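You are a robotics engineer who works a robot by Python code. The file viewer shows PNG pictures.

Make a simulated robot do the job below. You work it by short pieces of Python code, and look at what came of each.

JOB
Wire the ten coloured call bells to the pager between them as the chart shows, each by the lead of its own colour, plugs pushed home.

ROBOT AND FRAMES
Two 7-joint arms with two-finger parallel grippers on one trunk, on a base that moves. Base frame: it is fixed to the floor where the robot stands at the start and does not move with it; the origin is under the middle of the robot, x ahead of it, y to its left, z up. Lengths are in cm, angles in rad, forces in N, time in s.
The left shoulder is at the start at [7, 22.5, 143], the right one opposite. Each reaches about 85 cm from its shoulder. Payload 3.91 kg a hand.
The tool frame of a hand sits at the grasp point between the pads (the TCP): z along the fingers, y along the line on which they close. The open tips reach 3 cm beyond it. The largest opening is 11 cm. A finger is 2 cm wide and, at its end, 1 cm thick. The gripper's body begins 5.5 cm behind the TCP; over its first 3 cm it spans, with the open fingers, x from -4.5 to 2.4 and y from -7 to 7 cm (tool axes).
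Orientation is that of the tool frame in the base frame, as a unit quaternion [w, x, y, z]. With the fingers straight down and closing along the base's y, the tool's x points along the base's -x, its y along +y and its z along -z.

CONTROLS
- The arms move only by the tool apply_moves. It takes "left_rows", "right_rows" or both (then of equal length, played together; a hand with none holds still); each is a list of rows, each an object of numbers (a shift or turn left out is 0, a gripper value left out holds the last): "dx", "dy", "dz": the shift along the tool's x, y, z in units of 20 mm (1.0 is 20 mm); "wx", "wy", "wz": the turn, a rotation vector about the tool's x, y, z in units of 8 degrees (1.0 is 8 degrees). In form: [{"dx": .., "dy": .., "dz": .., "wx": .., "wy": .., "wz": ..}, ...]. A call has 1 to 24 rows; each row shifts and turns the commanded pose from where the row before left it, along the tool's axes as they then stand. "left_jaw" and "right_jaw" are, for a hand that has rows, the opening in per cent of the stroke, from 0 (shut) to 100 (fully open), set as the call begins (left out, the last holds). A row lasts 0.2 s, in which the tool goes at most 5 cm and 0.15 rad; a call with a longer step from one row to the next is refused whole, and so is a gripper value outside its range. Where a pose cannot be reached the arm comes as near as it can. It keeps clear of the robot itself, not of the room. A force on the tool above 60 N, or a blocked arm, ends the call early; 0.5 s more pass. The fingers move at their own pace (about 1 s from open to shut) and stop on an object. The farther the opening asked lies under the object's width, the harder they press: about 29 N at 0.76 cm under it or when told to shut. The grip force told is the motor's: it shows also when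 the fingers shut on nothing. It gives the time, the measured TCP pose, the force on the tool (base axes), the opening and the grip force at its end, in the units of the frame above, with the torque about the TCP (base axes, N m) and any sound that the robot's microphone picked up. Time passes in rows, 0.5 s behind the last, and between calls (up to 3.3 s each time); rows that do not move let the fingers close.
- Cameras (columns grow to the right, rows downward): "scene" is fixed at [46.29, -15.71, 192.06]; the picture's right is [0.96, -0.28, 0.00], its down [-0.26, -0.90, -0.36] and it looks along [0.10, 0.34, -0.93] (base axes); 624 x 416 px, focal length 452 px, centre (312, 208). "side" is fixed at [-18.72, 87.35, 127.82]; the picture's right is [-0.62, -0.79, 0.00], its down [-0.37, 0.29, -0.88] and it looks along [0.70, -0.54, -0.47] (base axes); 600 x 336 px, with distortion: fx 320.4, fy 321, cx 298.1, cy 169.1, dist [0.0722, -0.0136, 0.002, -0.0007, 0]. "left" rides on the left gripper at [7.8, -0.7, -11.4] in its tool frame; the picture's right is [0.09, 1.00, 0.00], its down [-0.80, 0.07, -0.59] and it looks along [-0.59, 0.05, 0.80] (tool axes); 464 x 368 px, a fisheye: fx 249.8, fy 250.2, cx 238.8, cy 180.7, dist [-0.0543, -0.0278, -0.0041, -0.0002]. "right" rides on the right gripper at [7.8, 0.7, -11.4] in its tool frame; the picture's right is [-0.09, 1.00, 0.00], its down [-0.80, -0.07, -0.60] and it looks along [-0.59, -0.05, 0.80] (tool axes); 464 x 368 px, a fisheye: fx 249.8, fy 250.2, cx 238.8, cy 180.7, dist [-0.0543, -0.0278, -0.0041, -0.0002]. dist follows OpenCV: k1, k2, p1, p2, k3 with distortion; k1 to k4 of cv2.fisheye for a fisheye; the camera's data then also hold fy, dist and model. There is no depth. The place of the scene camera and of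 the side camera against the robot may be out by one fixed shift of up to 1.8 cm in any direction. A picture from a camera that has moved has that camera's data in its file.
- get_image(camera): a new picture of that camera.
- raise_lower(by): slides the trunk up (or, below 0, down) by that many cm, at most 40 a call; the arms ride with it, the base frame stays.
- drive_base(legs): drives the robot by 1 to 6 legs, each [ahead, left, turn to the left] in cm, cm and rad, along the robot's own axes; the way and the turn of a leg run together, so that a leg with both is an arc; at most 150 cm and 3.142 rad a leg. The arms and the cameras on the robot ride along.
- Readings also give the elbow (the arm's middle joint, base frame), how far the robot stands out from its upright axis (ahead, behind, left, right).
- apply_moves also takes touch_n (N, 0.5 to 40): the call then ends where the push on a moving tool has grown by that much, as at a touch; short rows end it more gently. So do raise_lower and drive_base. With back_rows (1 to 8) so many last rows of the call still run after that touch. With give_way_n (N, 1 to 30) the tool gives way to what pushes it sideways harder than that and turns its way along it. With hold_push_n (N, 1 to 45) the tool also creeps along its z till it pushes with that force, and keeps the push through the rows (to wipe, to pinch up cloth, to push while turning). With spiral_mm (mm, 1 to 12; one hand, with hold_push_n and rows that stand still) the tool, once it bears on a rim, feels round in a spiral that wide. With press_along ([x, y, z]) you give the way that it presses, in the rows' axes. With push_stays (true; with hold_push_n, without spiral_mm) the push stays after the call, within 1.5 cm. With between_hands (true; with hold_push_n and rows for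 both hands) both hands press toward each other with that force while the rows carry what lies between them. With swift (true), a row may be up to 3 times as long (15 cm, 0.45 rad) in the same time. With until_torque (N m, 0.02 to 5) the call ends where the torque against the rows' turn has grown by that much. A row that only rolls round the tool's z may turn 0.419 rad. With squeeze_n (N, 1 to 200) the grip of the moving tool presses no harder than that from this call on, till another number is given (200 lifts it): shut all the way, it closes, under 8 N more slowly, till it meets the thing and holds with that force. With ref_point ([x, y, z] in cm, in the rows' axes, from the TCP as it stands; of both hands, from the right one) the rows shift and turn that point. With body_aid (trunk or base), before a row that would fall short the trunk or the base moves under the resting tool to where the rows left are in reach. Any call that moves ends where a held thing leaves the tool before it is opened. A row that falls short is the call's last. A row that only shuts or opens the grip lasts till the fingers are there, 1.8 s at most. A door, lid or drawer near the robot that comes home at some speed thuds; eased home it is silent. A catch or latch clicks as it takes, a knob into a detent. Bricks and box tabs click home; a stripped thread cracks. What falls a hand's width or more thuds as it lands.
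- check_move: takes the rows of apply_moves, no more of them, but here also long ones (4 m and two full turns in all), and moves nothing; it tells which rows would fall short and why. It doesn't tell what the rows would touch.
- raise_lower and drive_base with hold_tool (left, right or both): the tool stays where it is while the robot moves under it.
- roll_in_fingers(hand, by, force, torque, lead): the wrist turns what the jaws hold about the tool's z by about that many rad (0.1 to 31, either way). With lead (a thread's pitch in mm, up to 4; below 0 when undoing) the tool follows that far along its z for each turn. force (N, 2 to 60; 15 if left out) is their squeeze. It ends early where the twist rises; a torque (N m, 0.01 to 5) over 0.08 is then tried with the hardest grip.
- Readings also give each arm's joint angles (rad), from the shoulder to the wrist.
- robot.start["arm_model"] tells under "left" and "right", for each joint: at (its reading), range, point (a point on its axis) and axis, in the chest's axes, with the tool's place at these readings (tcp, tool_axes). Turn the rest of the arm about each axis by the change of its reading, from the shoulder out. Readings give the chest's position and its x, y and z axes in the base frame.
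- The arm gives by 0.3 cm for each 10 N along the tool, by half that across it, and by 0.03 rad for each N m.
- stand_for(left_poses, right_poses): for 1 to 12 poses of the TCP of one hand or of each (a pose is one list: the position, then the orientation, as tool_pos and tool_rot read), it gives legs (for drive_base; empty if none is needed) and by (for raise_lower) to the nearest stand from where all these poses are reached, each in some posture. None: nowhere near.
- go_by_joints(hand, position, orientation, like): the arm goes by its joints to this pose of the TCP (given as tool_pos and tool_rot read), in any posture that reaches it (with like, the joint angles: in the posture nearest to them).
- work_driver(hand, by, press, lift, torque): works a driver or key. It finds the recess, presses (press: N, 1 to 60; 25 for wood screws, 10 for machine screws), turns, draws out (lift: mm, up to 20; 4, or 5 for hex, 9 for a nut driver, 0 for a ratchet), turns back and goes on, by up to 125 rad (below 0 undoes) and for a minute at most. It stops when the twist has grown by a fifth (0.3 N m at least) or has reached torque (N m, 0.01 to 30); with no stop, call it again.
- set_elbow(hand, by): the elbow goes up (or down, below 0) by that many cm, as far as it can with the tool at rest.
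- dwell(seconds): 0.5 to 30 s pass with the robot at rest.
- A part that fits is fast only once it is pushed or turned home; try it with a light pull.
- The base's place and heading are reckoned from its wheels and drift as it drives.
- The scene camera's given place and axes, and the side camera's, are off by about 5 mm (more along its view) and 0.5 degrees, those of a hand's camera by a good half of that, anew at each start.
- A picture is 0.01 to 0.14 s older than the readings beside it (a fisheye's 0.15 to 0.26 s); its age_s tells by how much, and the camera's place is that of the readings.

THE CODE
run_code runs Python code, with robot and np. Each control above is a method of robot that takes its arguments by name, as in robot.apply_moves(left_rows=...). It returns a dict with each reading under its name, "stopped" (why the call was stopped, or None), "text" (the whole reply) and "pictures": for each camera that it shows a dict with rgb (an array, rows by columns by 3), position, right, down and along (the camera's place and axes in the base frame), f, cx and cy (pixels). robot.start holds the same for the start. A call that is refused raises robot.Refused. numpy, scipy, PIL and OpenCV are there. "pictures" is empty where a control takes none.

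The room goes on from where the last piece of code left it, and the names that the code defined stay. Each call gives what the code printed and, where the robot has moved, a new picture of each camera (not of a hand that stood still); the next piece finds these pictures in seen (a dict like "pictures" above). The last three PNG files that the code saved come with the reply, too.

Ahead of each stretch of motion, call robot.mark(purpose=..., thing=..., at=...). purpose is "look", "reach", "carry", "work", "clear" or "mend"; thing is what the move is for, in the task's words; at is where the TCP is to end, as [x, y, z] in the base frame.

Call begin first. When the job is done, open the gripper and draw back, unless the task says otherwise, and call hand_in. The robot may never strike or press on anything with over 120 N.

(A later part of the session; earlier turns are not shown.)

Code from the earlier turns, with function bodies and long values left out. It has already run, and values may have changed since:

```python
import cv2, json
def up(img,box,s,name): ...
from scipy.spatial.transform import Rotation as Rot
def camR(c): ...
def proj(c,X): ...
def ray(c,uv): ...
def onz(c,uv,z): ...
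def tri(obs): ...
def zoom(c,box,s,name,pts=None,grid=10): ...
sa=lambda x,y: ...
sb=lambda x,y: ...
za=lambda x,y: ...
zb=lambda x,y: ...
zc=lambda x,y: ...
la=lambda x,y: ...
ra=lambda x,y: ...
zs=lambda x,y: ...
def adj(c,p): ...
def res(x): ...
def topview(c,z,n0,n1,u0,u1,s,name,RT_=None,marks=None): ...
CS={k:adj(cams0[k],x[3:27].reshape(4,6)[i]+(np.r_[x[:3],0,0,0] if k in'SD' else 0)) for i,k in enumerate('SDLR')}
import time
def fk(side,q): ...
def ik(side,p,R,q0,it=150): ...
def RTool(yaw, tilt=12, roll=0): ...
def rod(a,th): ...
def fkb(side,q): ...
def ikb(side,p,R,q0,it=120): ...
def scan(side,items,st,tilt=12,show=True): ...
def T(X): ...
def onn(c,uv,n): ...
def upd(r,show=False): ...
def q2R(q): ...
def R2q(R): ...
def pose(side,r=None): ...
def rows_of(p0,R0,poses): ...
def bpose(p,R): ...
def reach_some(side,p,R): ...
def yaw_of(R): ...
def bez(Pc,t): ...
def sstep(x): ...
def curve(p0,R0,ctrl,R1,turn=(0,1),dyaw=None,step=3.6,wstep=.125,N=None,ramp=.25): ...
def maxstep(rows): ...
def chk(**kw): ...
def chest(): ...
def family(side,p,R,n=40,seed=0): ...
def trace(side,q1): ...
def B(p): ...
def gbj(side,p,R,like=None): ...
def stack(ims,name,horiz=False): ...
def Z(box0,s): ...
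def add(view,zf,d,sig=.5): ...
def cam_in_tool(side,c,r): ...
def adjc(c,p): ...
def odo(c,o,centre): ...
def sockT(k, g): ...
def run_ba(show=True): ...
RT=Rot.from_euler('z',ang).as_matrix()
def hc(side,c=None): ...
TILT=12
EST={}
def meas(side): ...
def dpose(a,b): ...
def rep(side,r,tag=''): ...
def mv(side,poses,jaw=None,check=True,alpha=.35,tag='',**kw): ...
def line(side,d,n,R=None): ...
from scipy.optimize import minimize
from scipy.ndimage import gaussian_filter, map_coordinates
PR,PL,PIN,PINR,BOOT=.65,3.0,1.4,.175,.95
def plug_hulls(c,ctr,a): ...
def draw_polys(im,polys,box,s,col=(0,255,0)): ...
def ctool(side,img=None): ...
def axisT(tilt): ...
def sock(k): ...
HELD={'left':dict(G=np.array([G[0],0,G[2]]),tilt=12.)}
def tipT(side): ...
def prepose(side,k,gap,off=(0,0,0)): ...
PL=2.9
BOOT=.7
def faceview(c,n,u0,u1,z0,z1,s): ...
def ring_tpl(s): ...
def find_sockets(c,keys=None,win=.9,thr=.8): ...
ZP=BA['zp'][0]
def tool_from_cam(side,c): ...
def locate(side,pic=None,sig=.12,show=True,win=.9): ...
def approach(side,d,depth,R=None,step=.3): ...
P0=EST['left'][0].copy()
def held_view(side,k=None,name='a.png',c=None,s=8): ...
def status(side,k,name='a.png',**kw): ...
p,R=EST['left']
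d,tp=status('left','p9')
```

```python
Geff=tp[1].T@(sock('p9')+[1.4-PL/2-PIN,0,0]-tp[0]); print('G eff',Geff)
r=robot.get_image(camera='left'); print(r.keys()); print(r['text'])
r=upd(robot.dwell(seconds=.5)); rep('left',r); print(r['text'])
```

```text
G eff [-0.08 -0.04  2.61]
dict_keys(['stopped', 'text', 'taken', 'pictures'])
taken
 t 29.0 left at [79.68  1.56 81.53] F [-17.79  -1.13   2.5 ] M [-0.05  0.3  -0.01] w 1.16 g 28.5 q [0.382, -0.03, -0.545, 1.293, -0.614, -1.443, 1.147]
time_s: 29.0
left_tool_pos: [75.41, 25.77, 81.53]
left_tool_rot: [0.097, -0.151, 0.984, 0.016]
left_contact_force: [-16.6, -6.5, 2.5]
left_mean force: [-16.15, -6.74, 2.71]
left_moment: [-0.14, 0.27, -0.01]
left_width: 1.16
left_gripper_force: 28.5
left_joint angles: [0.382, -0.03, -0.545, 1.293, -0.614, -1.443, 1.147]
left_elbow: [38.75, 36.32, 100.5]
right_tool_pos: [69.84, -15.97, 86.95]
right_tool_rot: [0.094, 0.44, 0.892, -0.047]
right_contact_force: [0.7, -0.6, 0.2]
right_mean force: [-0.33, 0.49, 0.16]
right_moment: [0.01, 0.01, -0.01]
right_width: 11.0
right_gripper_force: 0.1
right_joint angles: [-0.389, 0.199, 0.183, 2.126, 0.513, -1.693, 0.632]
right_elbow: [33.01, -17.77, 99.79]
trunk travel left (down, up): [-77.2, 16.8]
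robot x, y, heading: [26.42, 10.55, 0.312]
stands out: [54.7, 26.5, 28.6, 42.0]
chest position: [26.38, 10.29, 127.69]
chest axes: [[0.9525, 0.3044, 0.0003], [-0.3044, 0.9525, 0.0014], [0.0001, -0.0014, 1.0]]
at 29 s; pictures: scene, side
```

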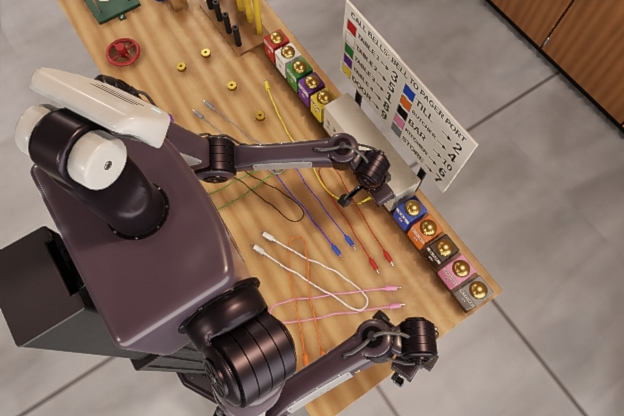

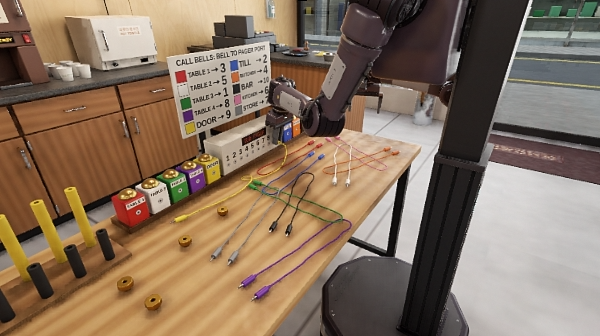

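```python
P1=meas('left')[0].copy()
r=mv('left',line('left',[-.3,0,0],2)); print(meas('left')[0]-P1)
```

```text
t 29.6 left at [79.67  1.54 81.52] F [-12.47  -1.57   1.9 ] M [-0.06  0.24 -0.01] w 1.16 g 29.1 q [0.382, -0.026, -0.552, 1.297, -0.607, -1.449, 1.15]
    >> left joints allow a turn about the tool's z of: [6.109, -2.094]
    off goal [ 0.3  -0.02 -0.01  0.23 -0.04  0.02]
[-0.01 -0.02 -0.01]
at 30 s; pictures: scene, side
```

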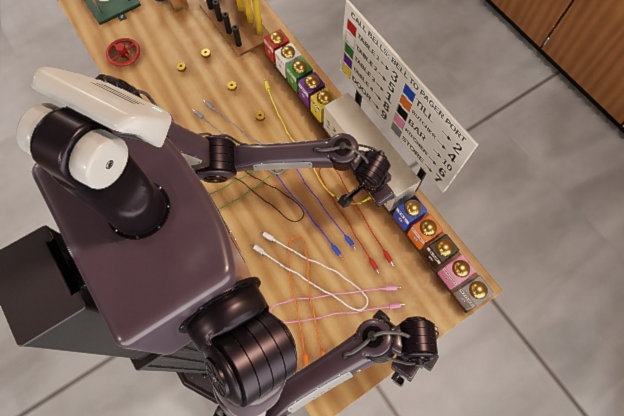

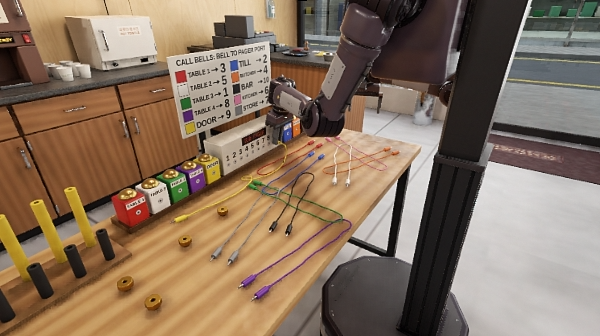

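```python
p,R=EST['left']
r=mv('left',line('left',[-.84,0,0],3)+[(p+[-.84,0,0],R)]*2); print(meas('left')[0]-P1, T(r['left_mean force']))
```

```text
t 30.7 left at [79.62  1.58 81.48] F [ 9.08 -3.12 -3.3 ] M [-0.09 -0.11 -0.13] w 1.16 g 29.1 q [0.361, -0.007, -0.565, 1.339, -0.6, -1.435, 1.159]
    >> left joints allow a turn about the tool's z of: [6.109, -2.269]
    off goal [ 0.99  0.02 -0.05 -0.59 -0.96  0.07]
[-0.06  0.02 -0.05] [ 8.4  -3.37 -3.13]
at 31 s; pictures: scene, side
```

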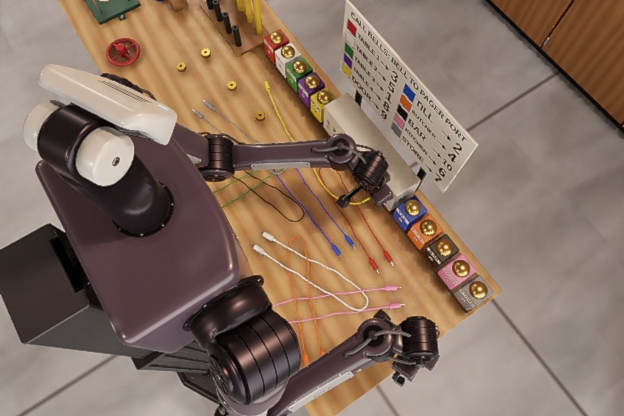

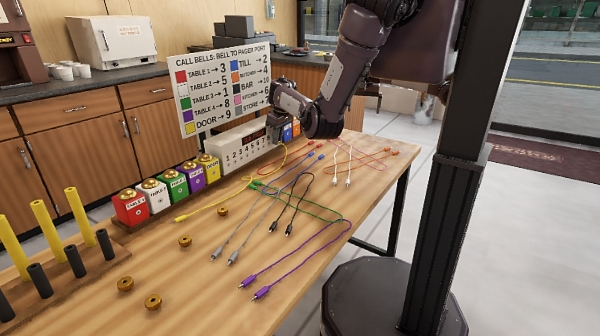

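```python
r=mv('left',line('left',[.55,0,0],2)+[(EST['left'][0]+[.55,0,0],EST['left'][1])])
robot.mark(purpose='clear',thing='yellow plug in port 9',at=B(meas('left')[0]))
r=mv('left',line('left',[0,0,0],1),jaw=20); EST['left']=meas('left')
def dirv(yaw): return np.array([np.cos(np.radians(yaw)),np.sin(np.radians(yaw)),0])
def fixed(name): 
    c=dict(CS['S' if name=='scene' else 'D']); c['rgb']=seen[name]['rgb']; return c
def raster(polys,box,ss=4,blur=.7):
    m=np.zeros(((box[3]-box[1])*ss,(box[2]-box[0])*ss),np.uint8)
    for h in polys: cv2.fillConvexPoly(m,np.round(((h-[box[0],box[1]]+.5)*ss-.5)*16).astype(np.int32),255,cv2.LINE_AA,4)
    return gaussian_filter(cv2.resize(m.astype(np.float32)/255,None,fx=1/ss,fy=1/ss,interpolation=cv2.INTER_AREA),blur)
def feats(img,box):
    a=img[box[1]:box[3],box[0]:box[2]].astype(np.float32); s=a.sum(2)+30
    return np.stack([a[...,0]/s,a[...,2]/s,s/500,np.ones_like(s)],2)
def fit_plug(cams,n,u,yaw,z=None,span=1.0,yspan=15):
    z=ZP if z is None else z; D=[]
    for c in cams:
        th=np.linspace(0,6.28,24); rr=3.2+span; uv=proj(c,np.stack([n+rr*np.cos(th),u+rr*np.sin(th),z+0*th],1)@RT.T)
        H,W=c['rgb'].shape[:2]; box=(max(0,int(uv[:,0].min())),max(0,int(uv[:,1].min())),min(W,int(uv[:,0].max())+2),min(H,int(uv[:,1].max())+2))
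        D.append((c,box,feats(c['rgb'],box),c['f']/np.linalg.norm(RT@np.array([n,u,z])-c['position'])))
    def score(x):
        t=0
        for c,box,F,ppc in D:
            h=plug_hulls(c,RT@np.array([x[0],x[1],z]),RT@dirv(x[2]*20)); al=raster([h['body'],h['boot']],box)
            w=np.minimum(1,gaussian_filter(al,max(1.2,.45*ppc))*4).ravel(); k=w>.02
            if k.sum()<8: continue
            sw=np.sqrt(w[k]); A=F.reshape(-1,4)[k]*sw[:,None]; y=al.ravel()[k]*sw
            e=y-A@np.linalg.lstsq(A,y,rcond=None)[0]; ym=y-sw*(y@sw)/(sw@sw); t+=(e@e)/(ym@ym+1e-9)
        return t/len(D)
    best=min(([n+a,u+b,(yaw+y)/20] for a in np.linspace(-span,span,5) for b in np.linspace(-span,span,5) for y in(-yspan,0,yspan)),key=score)
    s=minimize(score,best,method='Nelder-Mead',options=dict(xatol=.005,fatol=1e-4,initial_simplex=np.vstack([best,best+np.eye(3)*.25])))
    return np.array([s.x[0],s.x[1],s.x[2]*20]),round(s.fun,2)
def plug_view(c,x,s=None,half=3.6):
    X=RT@np.array([x[0],x[1],ZP]); uv=proj(c,X)[0]; h=int(half*c['f']/np.linalg.norm(X-c['position']))+2
    box=(int(uv[0])-h,int(uv[1])-h,int(uv[0])+h,int(uv[1])+h); s=s or max(2,360//(2*h))
    hl=plug_hulls(c,X,RT@dirv(x[2])); return draw_polys(zoom(c,box,s,None,grid=0),[hl['body'],hl['boot'],hl['pin']],box,s)
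```

```text
t 31.4 left at [79.62  1.57 81.5 ] F [-3.33 -1.56  0.5 ] M [-0.04  0.07 -0.04] w 1.16 g 28.7 q [0.372, -0.017, -0.559, 1.316, -0.602, -1.438, 1.15]
    >> left joints allow a turn about the tool's z of: [6.109, -2.269]
    off goal [-0.55 -0.01  0.02  0.18  0.33 -0.11]
 t 32.5 left at [79.97  1.46 81.45] F [-0.35  0.22 -0.4 ] M [ 0.02 -0.02  0.01] w 2.13 g 0.0 q [0.375, -0.017, -0.557, 1.312, -0.599, -1.44, 1.154]
    >> left joints allow a turn about the tool's z of: [6.109, -2.269]
    off goal [-0.01 -0.12 -0.04  0.31  0.29  0.42]
at 33 s; pictures: scene, left, side
```

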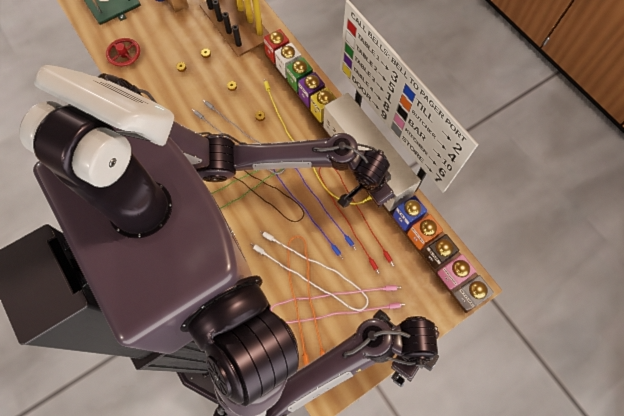

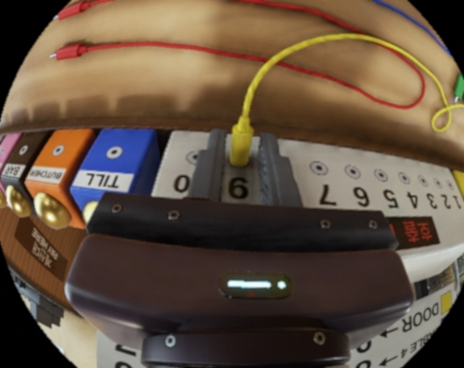

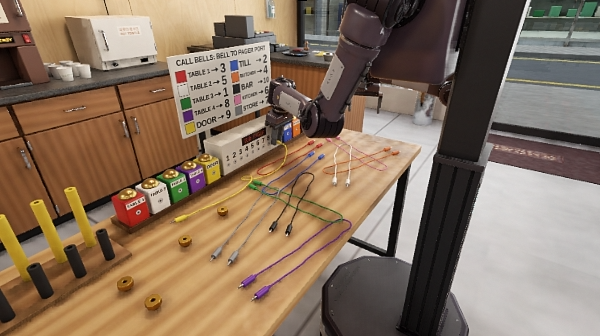

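```python
cs=[fixed('scene'),fixed('side')]
t=time.time(); x,sc=fit_plug(cs,77.8,50.5,88,span=1.5); print(x,sc,time.time()-t)
stack([topview(cs[0],ZP-.3,55,86,-20,64,17,None),stack([plug_view(c,x) for c in cs]+[held_view('left',name=None,s=4)],None,True)],'a.png')
```

```text
[76.   49.58 73.52] 0.07 0.44945573806762695
at 33 s; pictures: a.png
```

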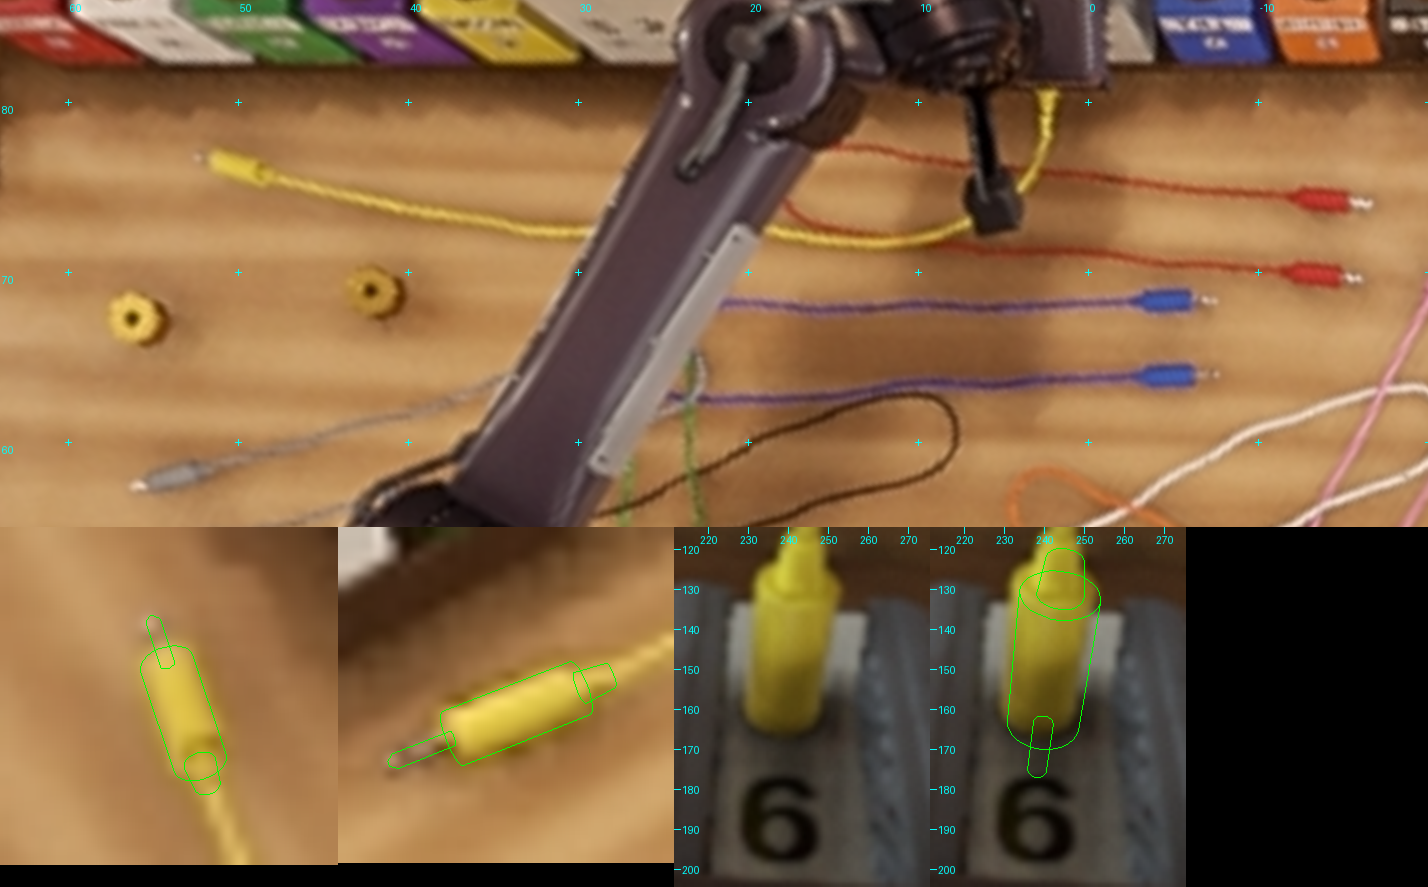

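```python
GZ=77.15   # TCP height for a grasp at 12 deg tilt
def grasp_pose(x,tilt=TILT,side_shift=0,dyaw=0):
    R=RTool(x[2]+dyaw,tilt); p=np.array([x[0],x[1],ZP])-R@np.array([-.08,0,2.62]); p[2]=GZ+(tilt-12)*.005
    return p+R[:,1]*side_shift,R
def turn_window(p0,ctrl,a,b):
    Pp=bez([p0]+list(ctrl),np.linspace(0,1,100)); L=np.linalg.norm(np.diff(Pp,axis=0),axis=1).sum(); return (min(a/L,.45),max(1-b/L,.55))
def reach_curve(side,pg,Rg,hover=3.2,up=11,mid=None,dyaw=None,a=3,b=2,**kw):
    p,R=EST[side]; ctrl=[p+[-1,0,up*.6],p+[-2,0,up]]+([] if mid is None else [np.array(m,float) for m in mid])+[pg+[0,0,hover+up],pg+[0,0,hover]]
    return curve(p,R,ctrl,Rg,turn=turn_window(p,ctrl,a,b),dyaw=dyaw,**kw)
def showc(side,cv):
    print(len(cv),np.round(maxstep(rows_of(*EST[side],cv)),3),[np.r_[np.round(p,1),round(yaw_of(R))].tolist() for p,R in cv[::3]])
xy=x.copy(); pg,Rg=grasp_pose(xy,side_shift=.9)
cv=reach_curve('left',pg,Rg,mid=[[68,25,88]],step=4.2); showc('left',cv)
robot.mark(purpose='reach',thing='yellow lead, second plug',at=B(pg))
r=mv('left',cv,jaw=36)
```

```text
19 [3.72 0.11] [[79.8, 1.5, 82.3, 0.0], [77.8, 4.7, 87.9, 5.0], [74.9, 15.2, 89.4, 21.0], [73.6, 26.3, 89.2, 39.0], [73.4, 37.4, 88.0, 57.0], [74.5, 47.2, 84.5, 71.0], [75.0, 49.2, 80.4, 74.0]]
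 t 37.4 left at [74.89 49.27 80.28] F [-1.21  0.49 -0.1 ] M [ 0.    0.01 -0.01] w 3.98 g 0.1 q [0.108, 0.246, 0.41, 1.433, -0.337, -1.489, 1.183]
    >> left joints allow a turn about the tool's z of: [5.76, -4.887]
    off goal [-0.07  0.04 -0.07 -0.22  0.06 -0.45]
at 37 s; pictures: scene, left, side
```

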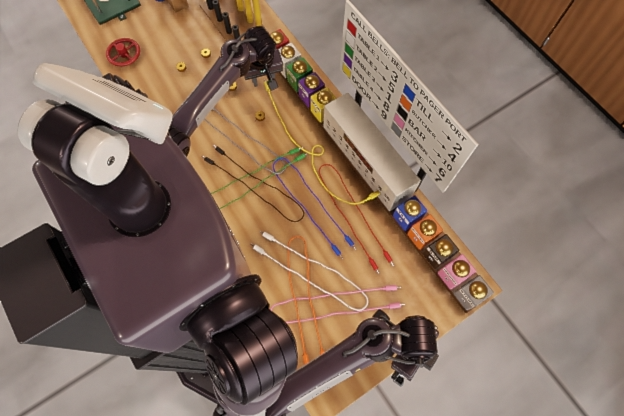

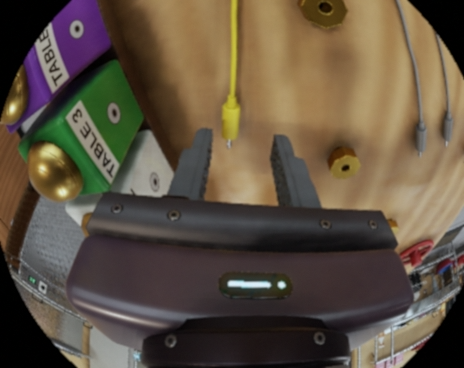

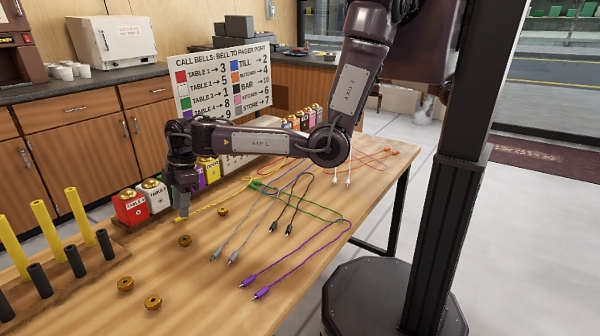

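```python
def look_plug(side,x0,name='a.png',span=.6):
    c=hc(side); x,sc=fit_plug([c],*x0,span=span,yspan=8); print('plug',x,sc,'change',x-x0,'cam-EST',dpose(tool_from_cam(side,c),EST[side]))
    if name: plug_view(c,x,half=5,s=4).save(name)
    return x
xy=look_plug('left',xy)
print(grasp_pose(xy,side_shift=.9)[0],EST['left'][0])
```

```text
plug [75.97 49.54 74.27] 0.11 change [-0.03 -0.03  0.74] cam-EST [-0.04 -0.02 -0.1  -0.11 -0.   -0.27]
[74.94 49.19 77.15] [74.93 49.25 80.33]
at 37 s; pictures: a.png
```

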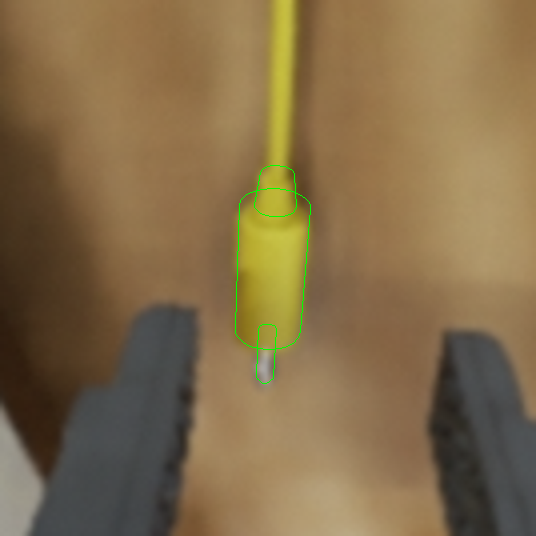

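```python
def descend(side,pg,Rg,jaw=None,touch=4):
    p,R=EST[side]; cv=curve(p,R,[np.r_[pg[:2],p[2]*.6+pg[2]*.4],pg],Rg,turn=(0,.5),N=6)
    return mv(side,cv,jaw=jaw,touch_n=touch,tag='down')
def close(side):
    r=mv(side,line(side,[0,0,0],1),jaw=0,check=False,tag='close'); return r
pg,Rg=grasp_pose(xy+[.03,.08,0],side_shift=.9)
r=descend('left',pg,Rg)
if abs(meas('left')[0][2]-GZ)<.25: r=close('left')
```

```text
down t 39.2 left at [74.96 49.42 77.15] F [-1.26 -0.33  0.1 ] M [-0.05  0.02 -0.01] w 3.98 g 0.1 q [0.108, 0.272, 0.356, 1.34, -0.293, -1.4, 1.206]
    >> left joints allow a turn about the tool's z of: [5.934, -4.712]
    off goal [-0.    0.15 -0.    0.01 -0.03 -0.22]
close t 40.1 left at [74.94 49.39 77.16] F [-0.71  1.07  2.4 ] M [0.02 0.   0.  ] w 1.14 g 29.0 q [0.108, 0.272, 0.354, 1.339, -0.288, -1.403, 1.211]
    >> left joints allow a turn about the tool's z of: [5.934, -4.712]
    off goal [-0.03  0.07  0.01 -0.02  0.19  0.37]
at 40 s; pictures: scene, left, side
```

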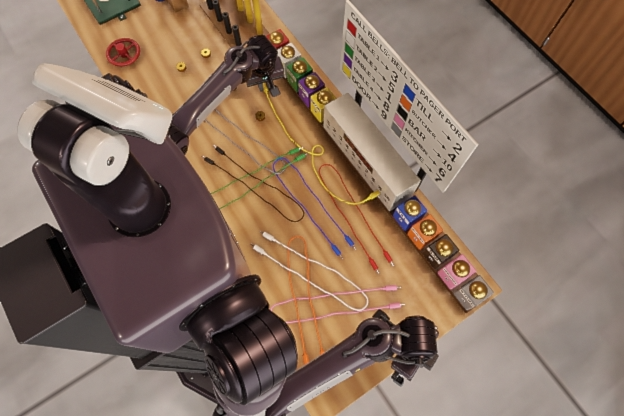

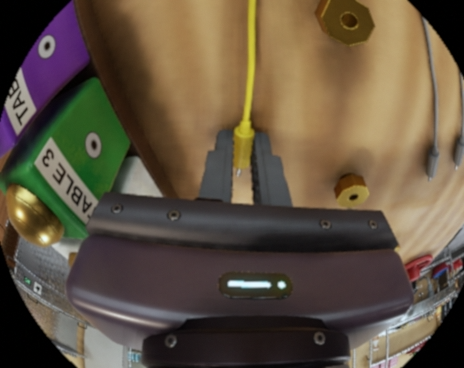

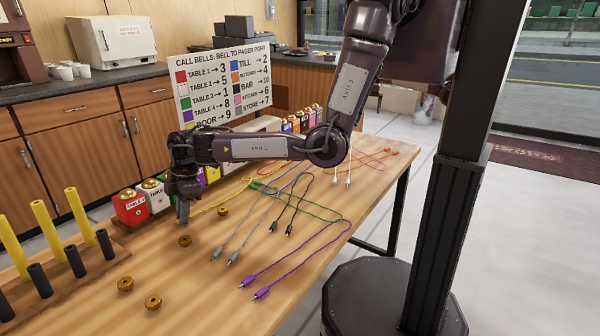

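```python
HELD['left']=dict(G=np.array([-.08,0,2.61]),tilt=12.)
held_view('left')
```

```text
at 40 s; pictures: a.png
```

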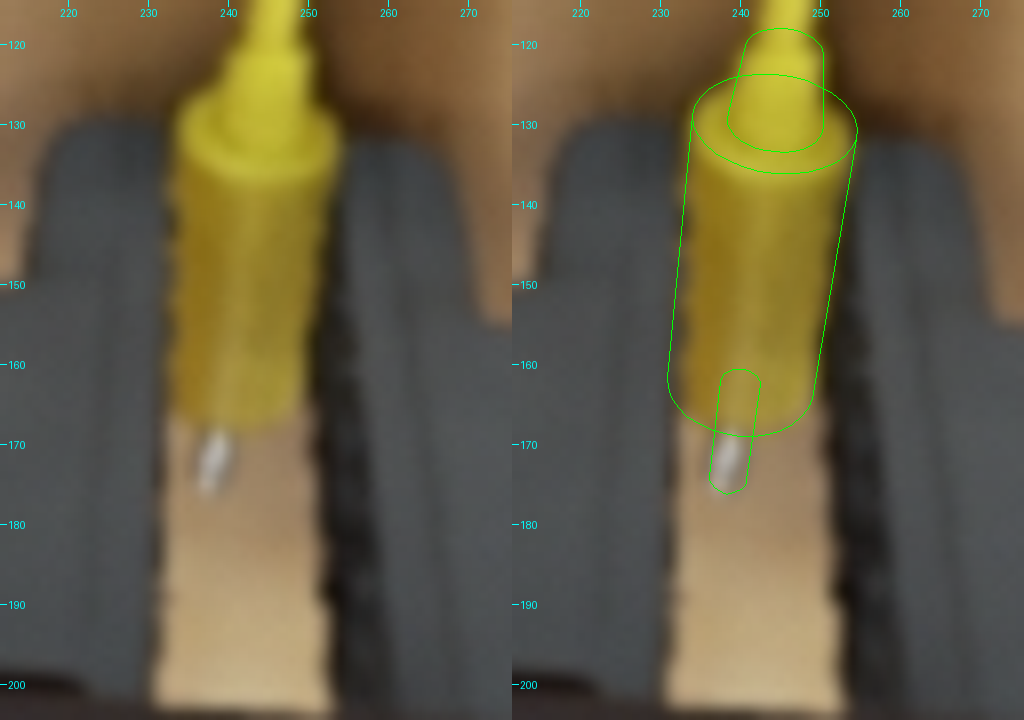

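```python
HELD['left']['G']=np.array([-.06,-.03,2.61])
def carry_curve(side,k,mid=None,up=10,gap=1.0,back=5,dyaw=None,a=2,b=5,**kw):
    p,R=EST[side]; pp,Rp=prepose(side,k,gap)
    ctrl=[p+[0,0,up]]+([] if mid is None else [np.array(m,float) for m in mid])+[pp+[-back-2,0,4],pp+[-back*.6,0,.3],pp]
    return curve(p,R,ctrl,Rp,turn=turn_window(p,ctrl,a,b),dyaw=dyaw,**kw)
cv=carry_curve('left','sY',mid=[[69,42,87]]); showc('left',cv)
robot.mark(purpose='carry',thing='yellow plug to the yellow bell',at=B(cv[-1][0]))
r=mv('left',cv)
```

```text
17 [2.4  0.11] [[74.9, 49.3, 77.9, 74.0], [74.0, 47.9, 82.6, 63.0], [72.5, 44.2, 85.0, 44.0], [71.7, 39.8, 85.4, 24.0], [72.3, 34.9, 84.2, 5.0], [76.6, 31.9, 81.5, 0.0]]
 t 43.9 left at [77.41 31.86 81.27] F [ 0.45 -0.25 -0.3 ] M [-0.02  0.01 -0.04] w 1.19 g 28.8 q [0.087, 0.056, 0.323, 1.595, -0.881, -1.445, 0.567]
    >> left joints allow a turn about the tool's z of: [4.887, -4.189]
    off goal [ 0.02  0.02 -0.06 -0.28 -0.16  0.05]
at 44 s; pictures: scene, left, side
```

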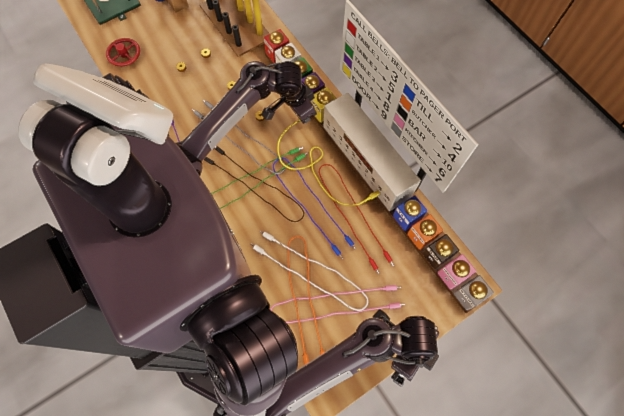

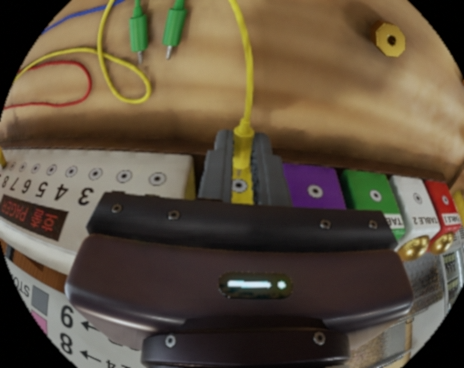

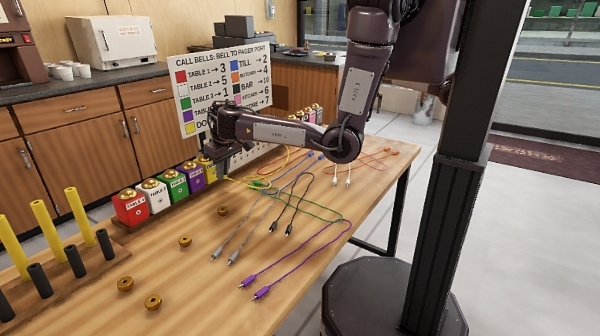

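```python
d,tp=status('left','sY')
```

```text
sockets ['sW', 'sG', 'sU', 'sY', 'p1', 'p2', 'p3', 'p4', 'p5', 'p6', 'p7'] max px 0.15 fit-reading [-0.23 -0.08 -0.05 -0.02  0.03 -0.02] fit-EST [ 0.01 -0.13 -0.07 -0.12 -0.14  0.03]
socket-tip [0.97 0.13 0.08] pin dir [1. 0. 0.]
at 44 s; pictures: a.png
```

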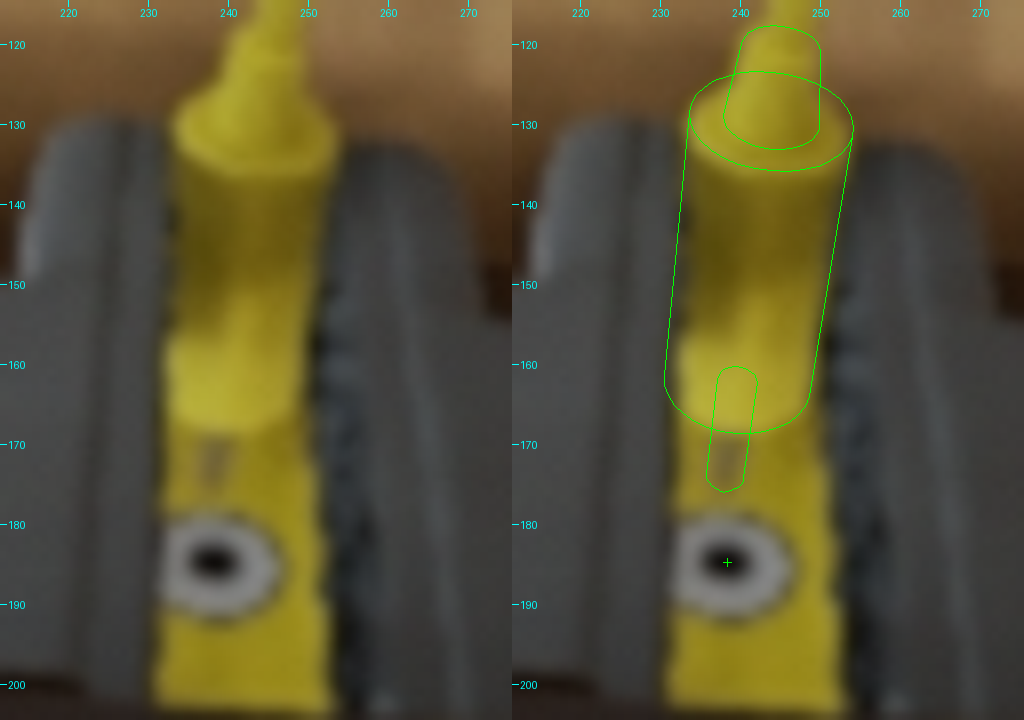

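```python
def enter(side,k,d,tp,thing):
    global P0
    P0=EST[side][0].copy(); Rw=RTool(0,HELD[side]['tilt'])
    robot.mark(purpose='work',thing=thing,at=B(P0+d+[1.4,0,0]))
    r=mv(side,approach(side,d,.9,step=.35),touch_n=7,tag='enter')
    depth=meas(side)[0][0]-P0[0]-d[0]; print('    depth',round(depth,2)); return depth
def push_home(side,d,rows=8,force=17):
    p,R=EST[side]
    r=mv(side,[(p,R)]*rows,hold_push_n=force,press_along=[float(a) for a in axisT(HELD[side]['tilt'])],check=False,tag='push')
    depth=meas(side)[0][0]-P0[0]-d[0]; print('    depth',round(depth,2)); return 'snap' in r['text'],depth,r
def pull(side,r):
    F=-T(r.get(side+'_mean force',r[side+'_contact_force']))[0]; F=max(F,-T(r[side+'_contact_force'])[0]); b=(F+3)/24.
    p1=meas(side)[0].copy(); p,R=EST[side]
    r=mv(side,line(side,[-b,0,0],2)+[(p+[-b,0,0],R)]*2,check=False,tag='pull'); f=T(r[side+'_mean force']); mvd=meas(side)[0][0]-p1[0]
    print('    pull',round(b,2),f,'moved',round(mvd,2)); EST[side]=meas(side); return f[0],mvd
def release(side,thing,jaw=20):
    robot.mark(purpose='clear',thing=thing,at=B(meas(side)[0]))
    r=mv(side,line(side,[0,0,0],1),jaw=jaw,check=False,tag='open'); EST[side]=meas(side)
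def insert(side,k,d,tp,thing,jaw=20):
    dep=enter(side,k,d,tp,thing)
    if dep<.3: print('NOT ENTERED'); return False
    sn,dep,r=push_home(side,d)
    if not sn and dep<1.2: print('NOT HOME'); return False
    f,m=pull(side,r)
    if not sn or f<.8 or m<-.25: print('CHECK SEAT'); return False
    release(side,thing,jaw); return True
print(insert('left','sY',d,tp,'yellow plug in the yellow bell'))
```

```text
STOPPED: stopped in row 6 (left hand): the force on the tool changed by as much as was asked; the commanded pose now lies on the row's line, as far along as the tool got
enter t 46.0 left at [79.15 31.79 81.57] F [-1.27  0.62 -1.3 ] M [-0.03  0.08 -0.03] w 1.19 g 28.9 q [0.138, 0.079, 0.297, 1.532, -0.855, -1.438, 0.562]
    >> left joints allow a turn about the tool's z of: [4.887, -4.014]
    >> stopped in row 6 (left hand): the force on the tool changed by as much as was asked; the commanded pose now lies on the row's line, as far along as the tool got
    off goal [-0.12 -0.19  0.18 -0.17 -0.11 -0.08]
    depth 0.78
push t 48.0 left at [79.76 31.82 81.44] F [-17.99  -0.75   4.7 ] M [-0.    0.33  0.03] w 1.19 g 29.1 q [0.173, 0.093, 0.278, 1.487, -0.84, -1.447, 0.559]
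    >> left joints allow a turn about the tool's z of: [4.887, -3.84]
    >> heard: snap
    off goal [ 0.61  0.03 -0.13  0.48  0.86  0.03]
    depth 1.39
pull t 48.9 left at [79.71 31.93 81.47] F [ 3.84  1.5  -0.4 ] M [ 0.03 -0.02  0.01] w 1.19 g 29.0 q [0.141, 0.094, 0.276, 1.525, -0.84, -1.424, 0.564]
    >> left joints allow a turn about the tool's z of: [4.887, -4.014]
    off goal [ 0.83  0.11  0.03  0.01 -1.4   0.02]
    pull 0.87 [3.24 0.94 0.39] moved -0.05
open t 51.0 left at [79.74 31.92 81.48] F [ 0.73 -0.34  0.2 ] M [-0.02  0.03  0.02] w 2.17 g 0.1 q [0.152, 0.086, 0.29, 1.513, -0.846, -1.431, 0.557]
    >> left joints allow a turn about the tool's z of: [4.887, -4.014]
    off goal [ 0.03 -0.01  0.01 -0.51  0.43 -0.06]
True
at 51 s; pictures: scene, left, side
```

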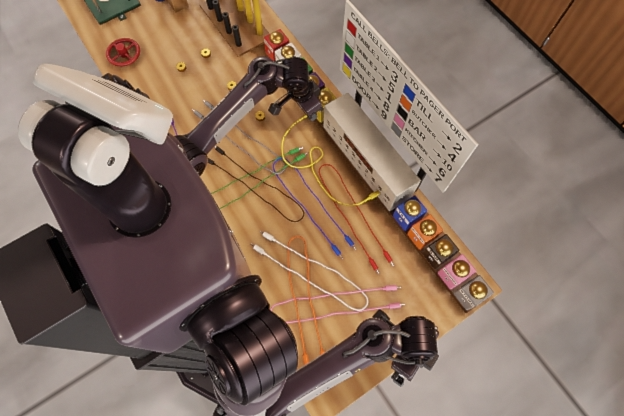

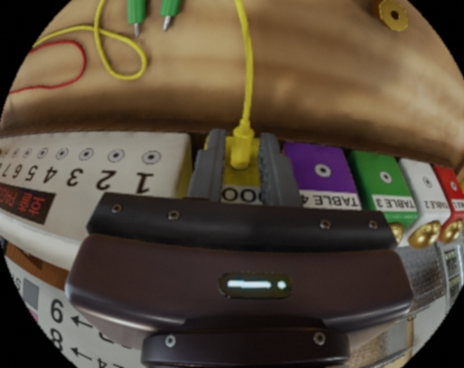

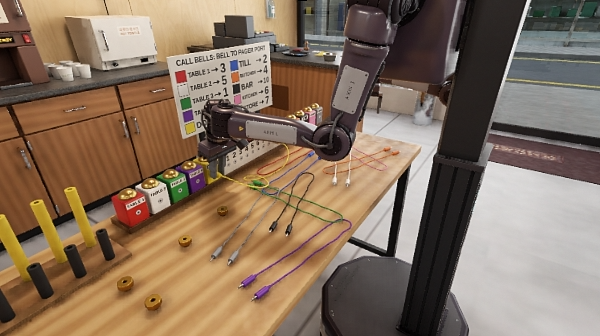

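```python
cs=[fixed('scene'),fixed('side')]
_ph=plug_hulls
def plug_hulls(c,ctr,a):
    o=_ph(c,ctr,a); a=np.array(a); e=np.cross(a,[0,0,1.]); e/=np.linalg.norm(e)+1e-9; e2=np.cross(a,e)
    o['cable']=cv2.convexHull(proj(c,[ctr+s*a+.175*v for s in(-PL/2-BOOT,-PL/2-BOOT-1.0) for v in(e,-e,e2,-e2)]).astype(np.float32))[:,0]; return o
import inspect
def fit_plug(cams,n,u,yaw,z=None,span=1.0,yspan=15):
    z=ZP if z is None else z; D=[]
    for c in cams:
        th=np.linspace(0,6.28,24); rr=3.6+span; uv=proj(c,np.stack([n+rr*np.cos(th),u+rr*np.sin(th),z+0*th],1)@RT.T)
        H,W=c['rgb'].shape[:2]; box=(max(0,int(uv[:,0].min())),max(0,int(uv[:,1].min())),min(W,int(uv[:,0].max())+2),min(H,int(uv[:,1].max())+2))
        D.append((c,box,feats(c['rgb'],box),c['f']/np.linalg.norm(RT@np.array([n,u,z])-c['position'])))
    def score(x):
        t=0
        for c,box,F,ppc in D:
            h=plug_hulls(c,RT@np.array([x[0],x[1],z]),RT@dirv(x[2]*20)); a0=raster([h['body'],h['boot']],box); al=raster([h['body'],h['boot'],h['cable']],box)
            w=(np.minimum(1,gaussian_filter(a0,max(1.2,.45*ppc))*4)*(1-raster([h['pin']],box)*(1-a0))).ravel(); k=w>.02
            if k.sum()<8: t+=1; continue
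            sw=np.sqrt(w[k]); A=F.reshape(-1,4)[k]*sw[:,None]; y=al.ravel()[k]*sw
            e=y-A@np.linalg.lstsq(A,y,rcond=None)[0]; ym=y-sw*(y@sw)/(sw@sw); t+=(e@e)/(ym@ym+1e-9)
        return t/len(D)
    best=min(([n+a,u+b,(yaw+y)/20] for a in np.linspace(-span,span,5) for b in np.linspace(-span,span,5) for y in(-yspan,0,yspan)),key=score)
    s=minimize(score,best,method='Nelder-Mead',options=dict(xatol=.005,fatol=1e-4,initial_simplex=np.vstack([best,best+np.eye(3)*.25])))
    return np.array([s.x[0],s.x[1],s.x[2]*20]),round(s.fun,2)
g1,s1=fit_plug(cs[:1],70.9,27.9,3); g2,s2=fit_plug(cs[:1],71.2,23.7,0); print(g1,s1,g2,s2)
stack([topview(cs[0],ZP-.3,56,84,10,40,28,None,marks=[g1[:2],g2[:2]]),zoom(seen['left'],(30,0,260,100),4,None,grid=0)],'a.png')
```

```text
[ 70.76  26.22 -10.69] 0.09 [71.02 23.57 -0.1 ] 0.04
at 51 s; pictures: a.png
```

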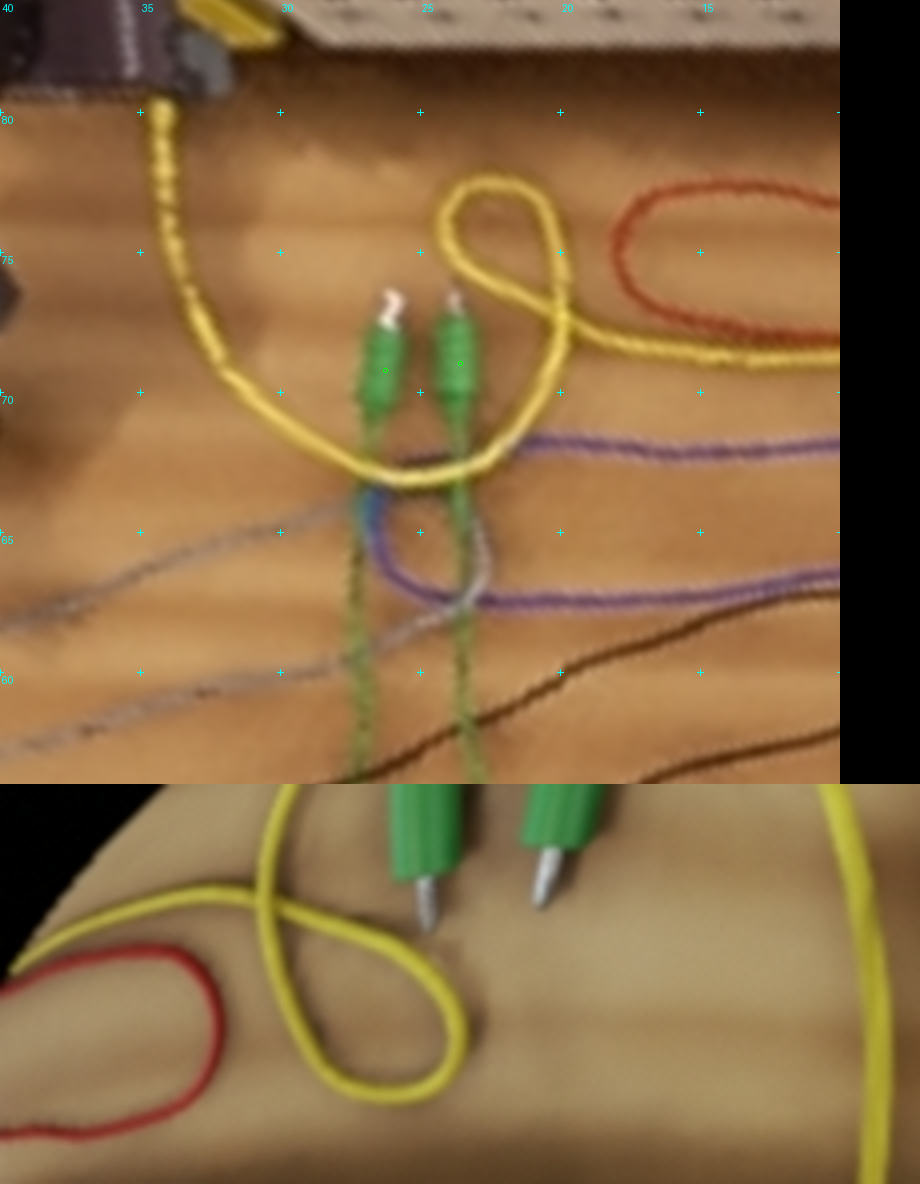

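```python
pg,Rg=grasp_pose(g1,side_shift=.22)
p,R=EST['left']; ctrl=[p+[-.5,0,4.5],p+[-5,-3,6],pg+[0,0,7],pg+[0,0,3.2]]
cv=curve(p,R,ctrl,Rg,turn=(.25,.9),step=2.6); showc('left',cv)
robot.mark(purpose='reach',thing='green lead, first plug',at=B(pg))
r=mv('left',cv)
```

```text
9 [2.17 0.05] [[79.6, 31.9, 82.2, 0.0], [75.7, 29.6, 85.5, -3.0], [70.8, 26.9, 82.7, -10.0]]
 t 53.3 left at [69.9  26.59 80.24] F [-0.82 -0.26  0.3 ] M [-0.01  0.   -0.01] w 2.17 g 0.1 q [-0.162, 0.016, 0.246, 1.827, -0.956, -1.412, 0.545]
    >> left joints allow a turn about the tool's z of: [4.712, -3.84]
    off goal [-0.29  0.04 -0.11  0.52  0.03  0.26]
at 53 s; pictures: scene, left, side
```

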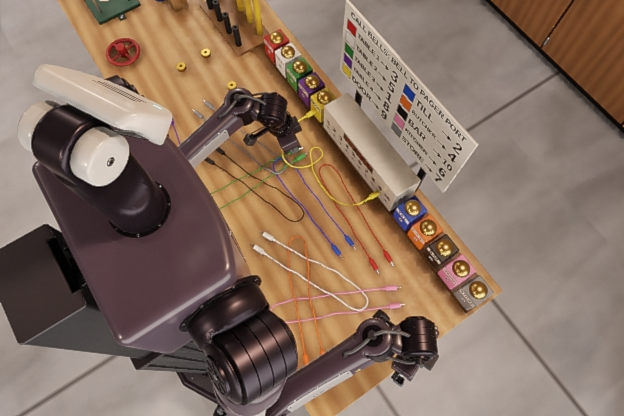

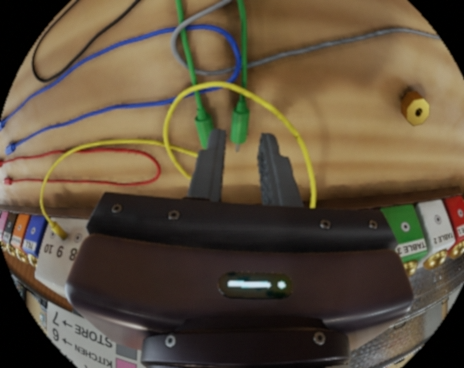

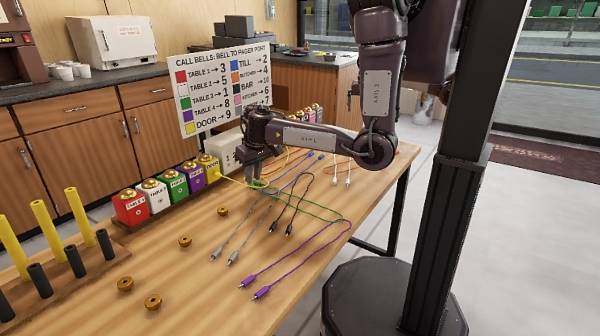

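```python
g1=look_plug('left',g1,span=.3); g2=look_plug('left',g2,name=None,span=.3)
```

```text
plug [70.92 26.25 -9.63] 0.09 change [0.16 0.03 1.06] cam-EST [-0.19  0.04 -0.09  0.43  0.07  0.12]
plug [71.29 23.52  0.46] 0.24 change [ 0.27 -0.05  0.55] cam-EST [-0.19  0.04 -0.09  0.43  0.07  0.12]
at 53 s; pictures: a.png
```

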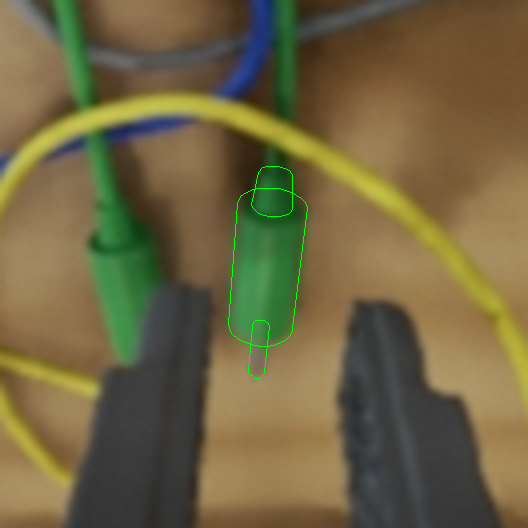

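```python
def sync(side):
    t=tool_from_cam(side,hc(side)); p,R=EST[side]
    EST[side]=(np.r_[t[0][:2],(t[0][2]+p[2])/2],Rot.from_rotvec(.5*Rot.from_matrix(t[1]@R.T).as_rotvec()).as_matrix()@R)
def grab(side,x,side_shift=0,jaw=None,tilt=TILT,dyaw=0):
    sync(side); pg,Rg=grasp_pose(x,tilt,side_shift,dyaw); descend(side,pg,Rg,jaw)
    z=meas(side)[0][2]
    if abs(z-pg[2])>.3: print('NOT DOWN',z); return False
    r=close(side); HELD[side]=dict(G=G0[side].copy(),tilt=float(tilt)); return 1.0<r[side+'_width']<1.35
G0={'left':np.array([-.08,-.03,2.61]),'right':np.array([-.08,0,2.61])}
print(grab('left',g1,side_shift=.22))
```

```text
down t 55.1 left at [70.26 26.55 77.16] F [ 0.57 -0.18  0.6 ] M [ 0.06  0.03 -0.03] w 2.16 g 0.0 q [-0.171, 0.134, 0.134, 1.738, -0.827, -1.286, 0.565]
    >> left joints allow a turn about the tool's z of: [4.887, -2.443]
    off goal [-0.08 -0.02  0.01  0.06 -0.1  -0.15]
close t 55.8 left at [70.32 26.57 77.13] F [-0.26  0.5  -0.3 ] M [0.   0.01 0.01] w 1.14 g 28.5 q [-0.168, 0.133, 0.134, 1.737, -0.829, -1.29, 0.565]
    >> left joints allow a turn about the tool's z of: [4.887, -2.443]
    off goal [ 0.01  0.01 -0.02  0.04 -0.07 -0.1 ]
True
at 56 s; pictures: scene, left, side
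```

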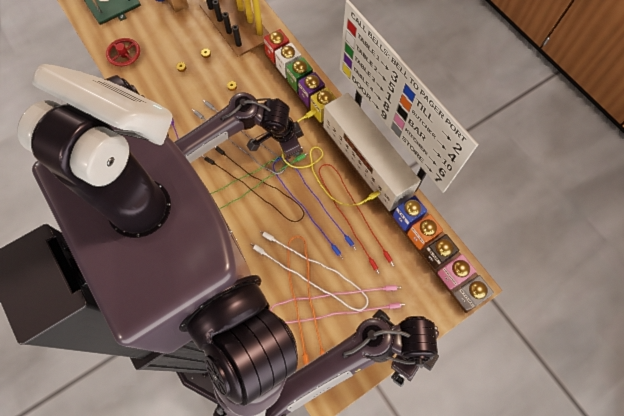

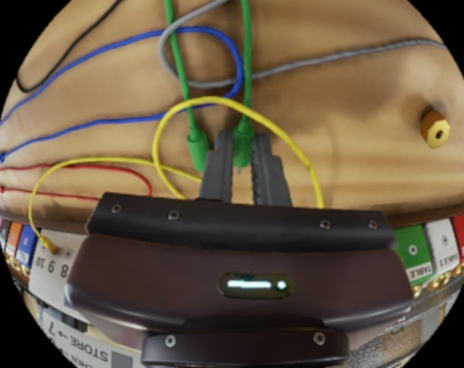

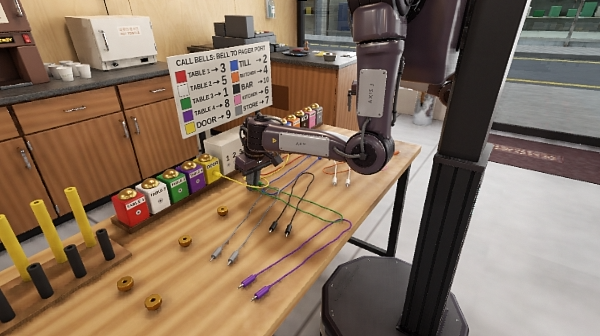

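```python
held_view('left',s=6)
cv=carry_curve('left','sG',mid=[[69,36,85]],up=8); showc('left',cv)
```

```text
10 [3.22 0.03] [[70.3, 26.6, 78.2, -10.0], [70.1, 32.7, 83.7, -6.0], [72.2, 41.9, 83.6, -1.0], [77.4, 44.4, 81.3, 0.0]]
at 56 s; pictures: a.png
```

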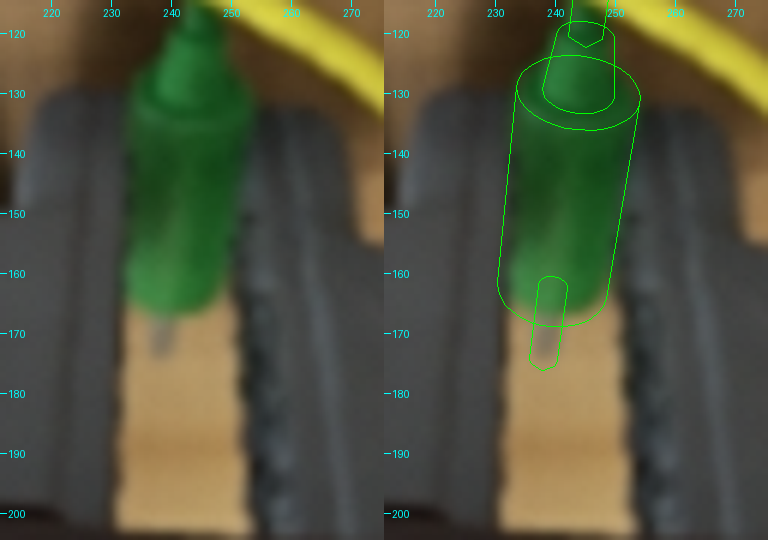

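```python
def fit_held(side,show=True):
    ct=ctool(side); h=HELD[side]; a=axisT(h['tilt']); G=h['G']
    fr=proj(ct,G+a*PL/2+np.array([-a[2],0,a[0]])*PR)[0]; cu=int(round(fr[0])); cv_=int(round(fr[1]))
    box=(cu-5,cv_-10,cu+6,cv_+10); F=feats(ct['rgb'],box).reshape(-1,4); res=[]
    ss=np.arange(-.7,.71,.02)
    for s in ss:
        hl=plug_hulls(ct,G+s*a,a); al=raster([hl['body']],box,blur=.9); w=1-.9*np.minimum(1,1.5*raster([hl['pin']],box))*(1-al)
        sw=np.sqrt(w.ravel()); A=F*sw[:,None]; y=al.ravel()*sw; e=y-A@np.linalg.lstsq(A,y,rcond=None)[0]; ym=y-sw*(y@sw)/(sw@sw); res.append((e@e)/(ym@ym+1e-9))
    s=ss[int(np.argmin(res))]
    if show: print('held shift',round(s,2),'score',round(min(res),3))
    return s
# calibrate on the first grasp's picture geometry: front edge of the model is the reference
s=fit_held('left'); HELD['left']['G']=HELD['left']['G']+s*axisT(12)
cv=carry_curve('left','sG',mid=[[69,36,86]],up=9,step=3); showc('left',cv)
robot.mark(purpose='carry',thing='green plug to the green bell',at=B(cv[-1][0]))
r=mv('left',cv)
```

```text
held shift -0.26 score 0.02
12 [2.77 0.03] [[70.3, 26.6, 77.9, -10.0], [70.1, 30.3, 83.6, -7.0], [70.9, 38.4, 84.7, -2.0], [75.3, 44.2, 82.1, 0.0]]
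 t 59.4 left at [77.74 44.47 81.26] F [ 0.68 -1.48 -0.4 ] M [-0.03 -0.01  0.03] w 1.14 g 29.1 q [0.197, 0.021, 0.6, 1.48, -0.293, -1.48, -0.307]
    >> left joints allow a turn about the tool's z of: [4.363, -6.109]
    off goal [ 0.11  0.03 -0.06  0.02  0.26  0.07]
at 59 s; pictures: scene, left, side
```

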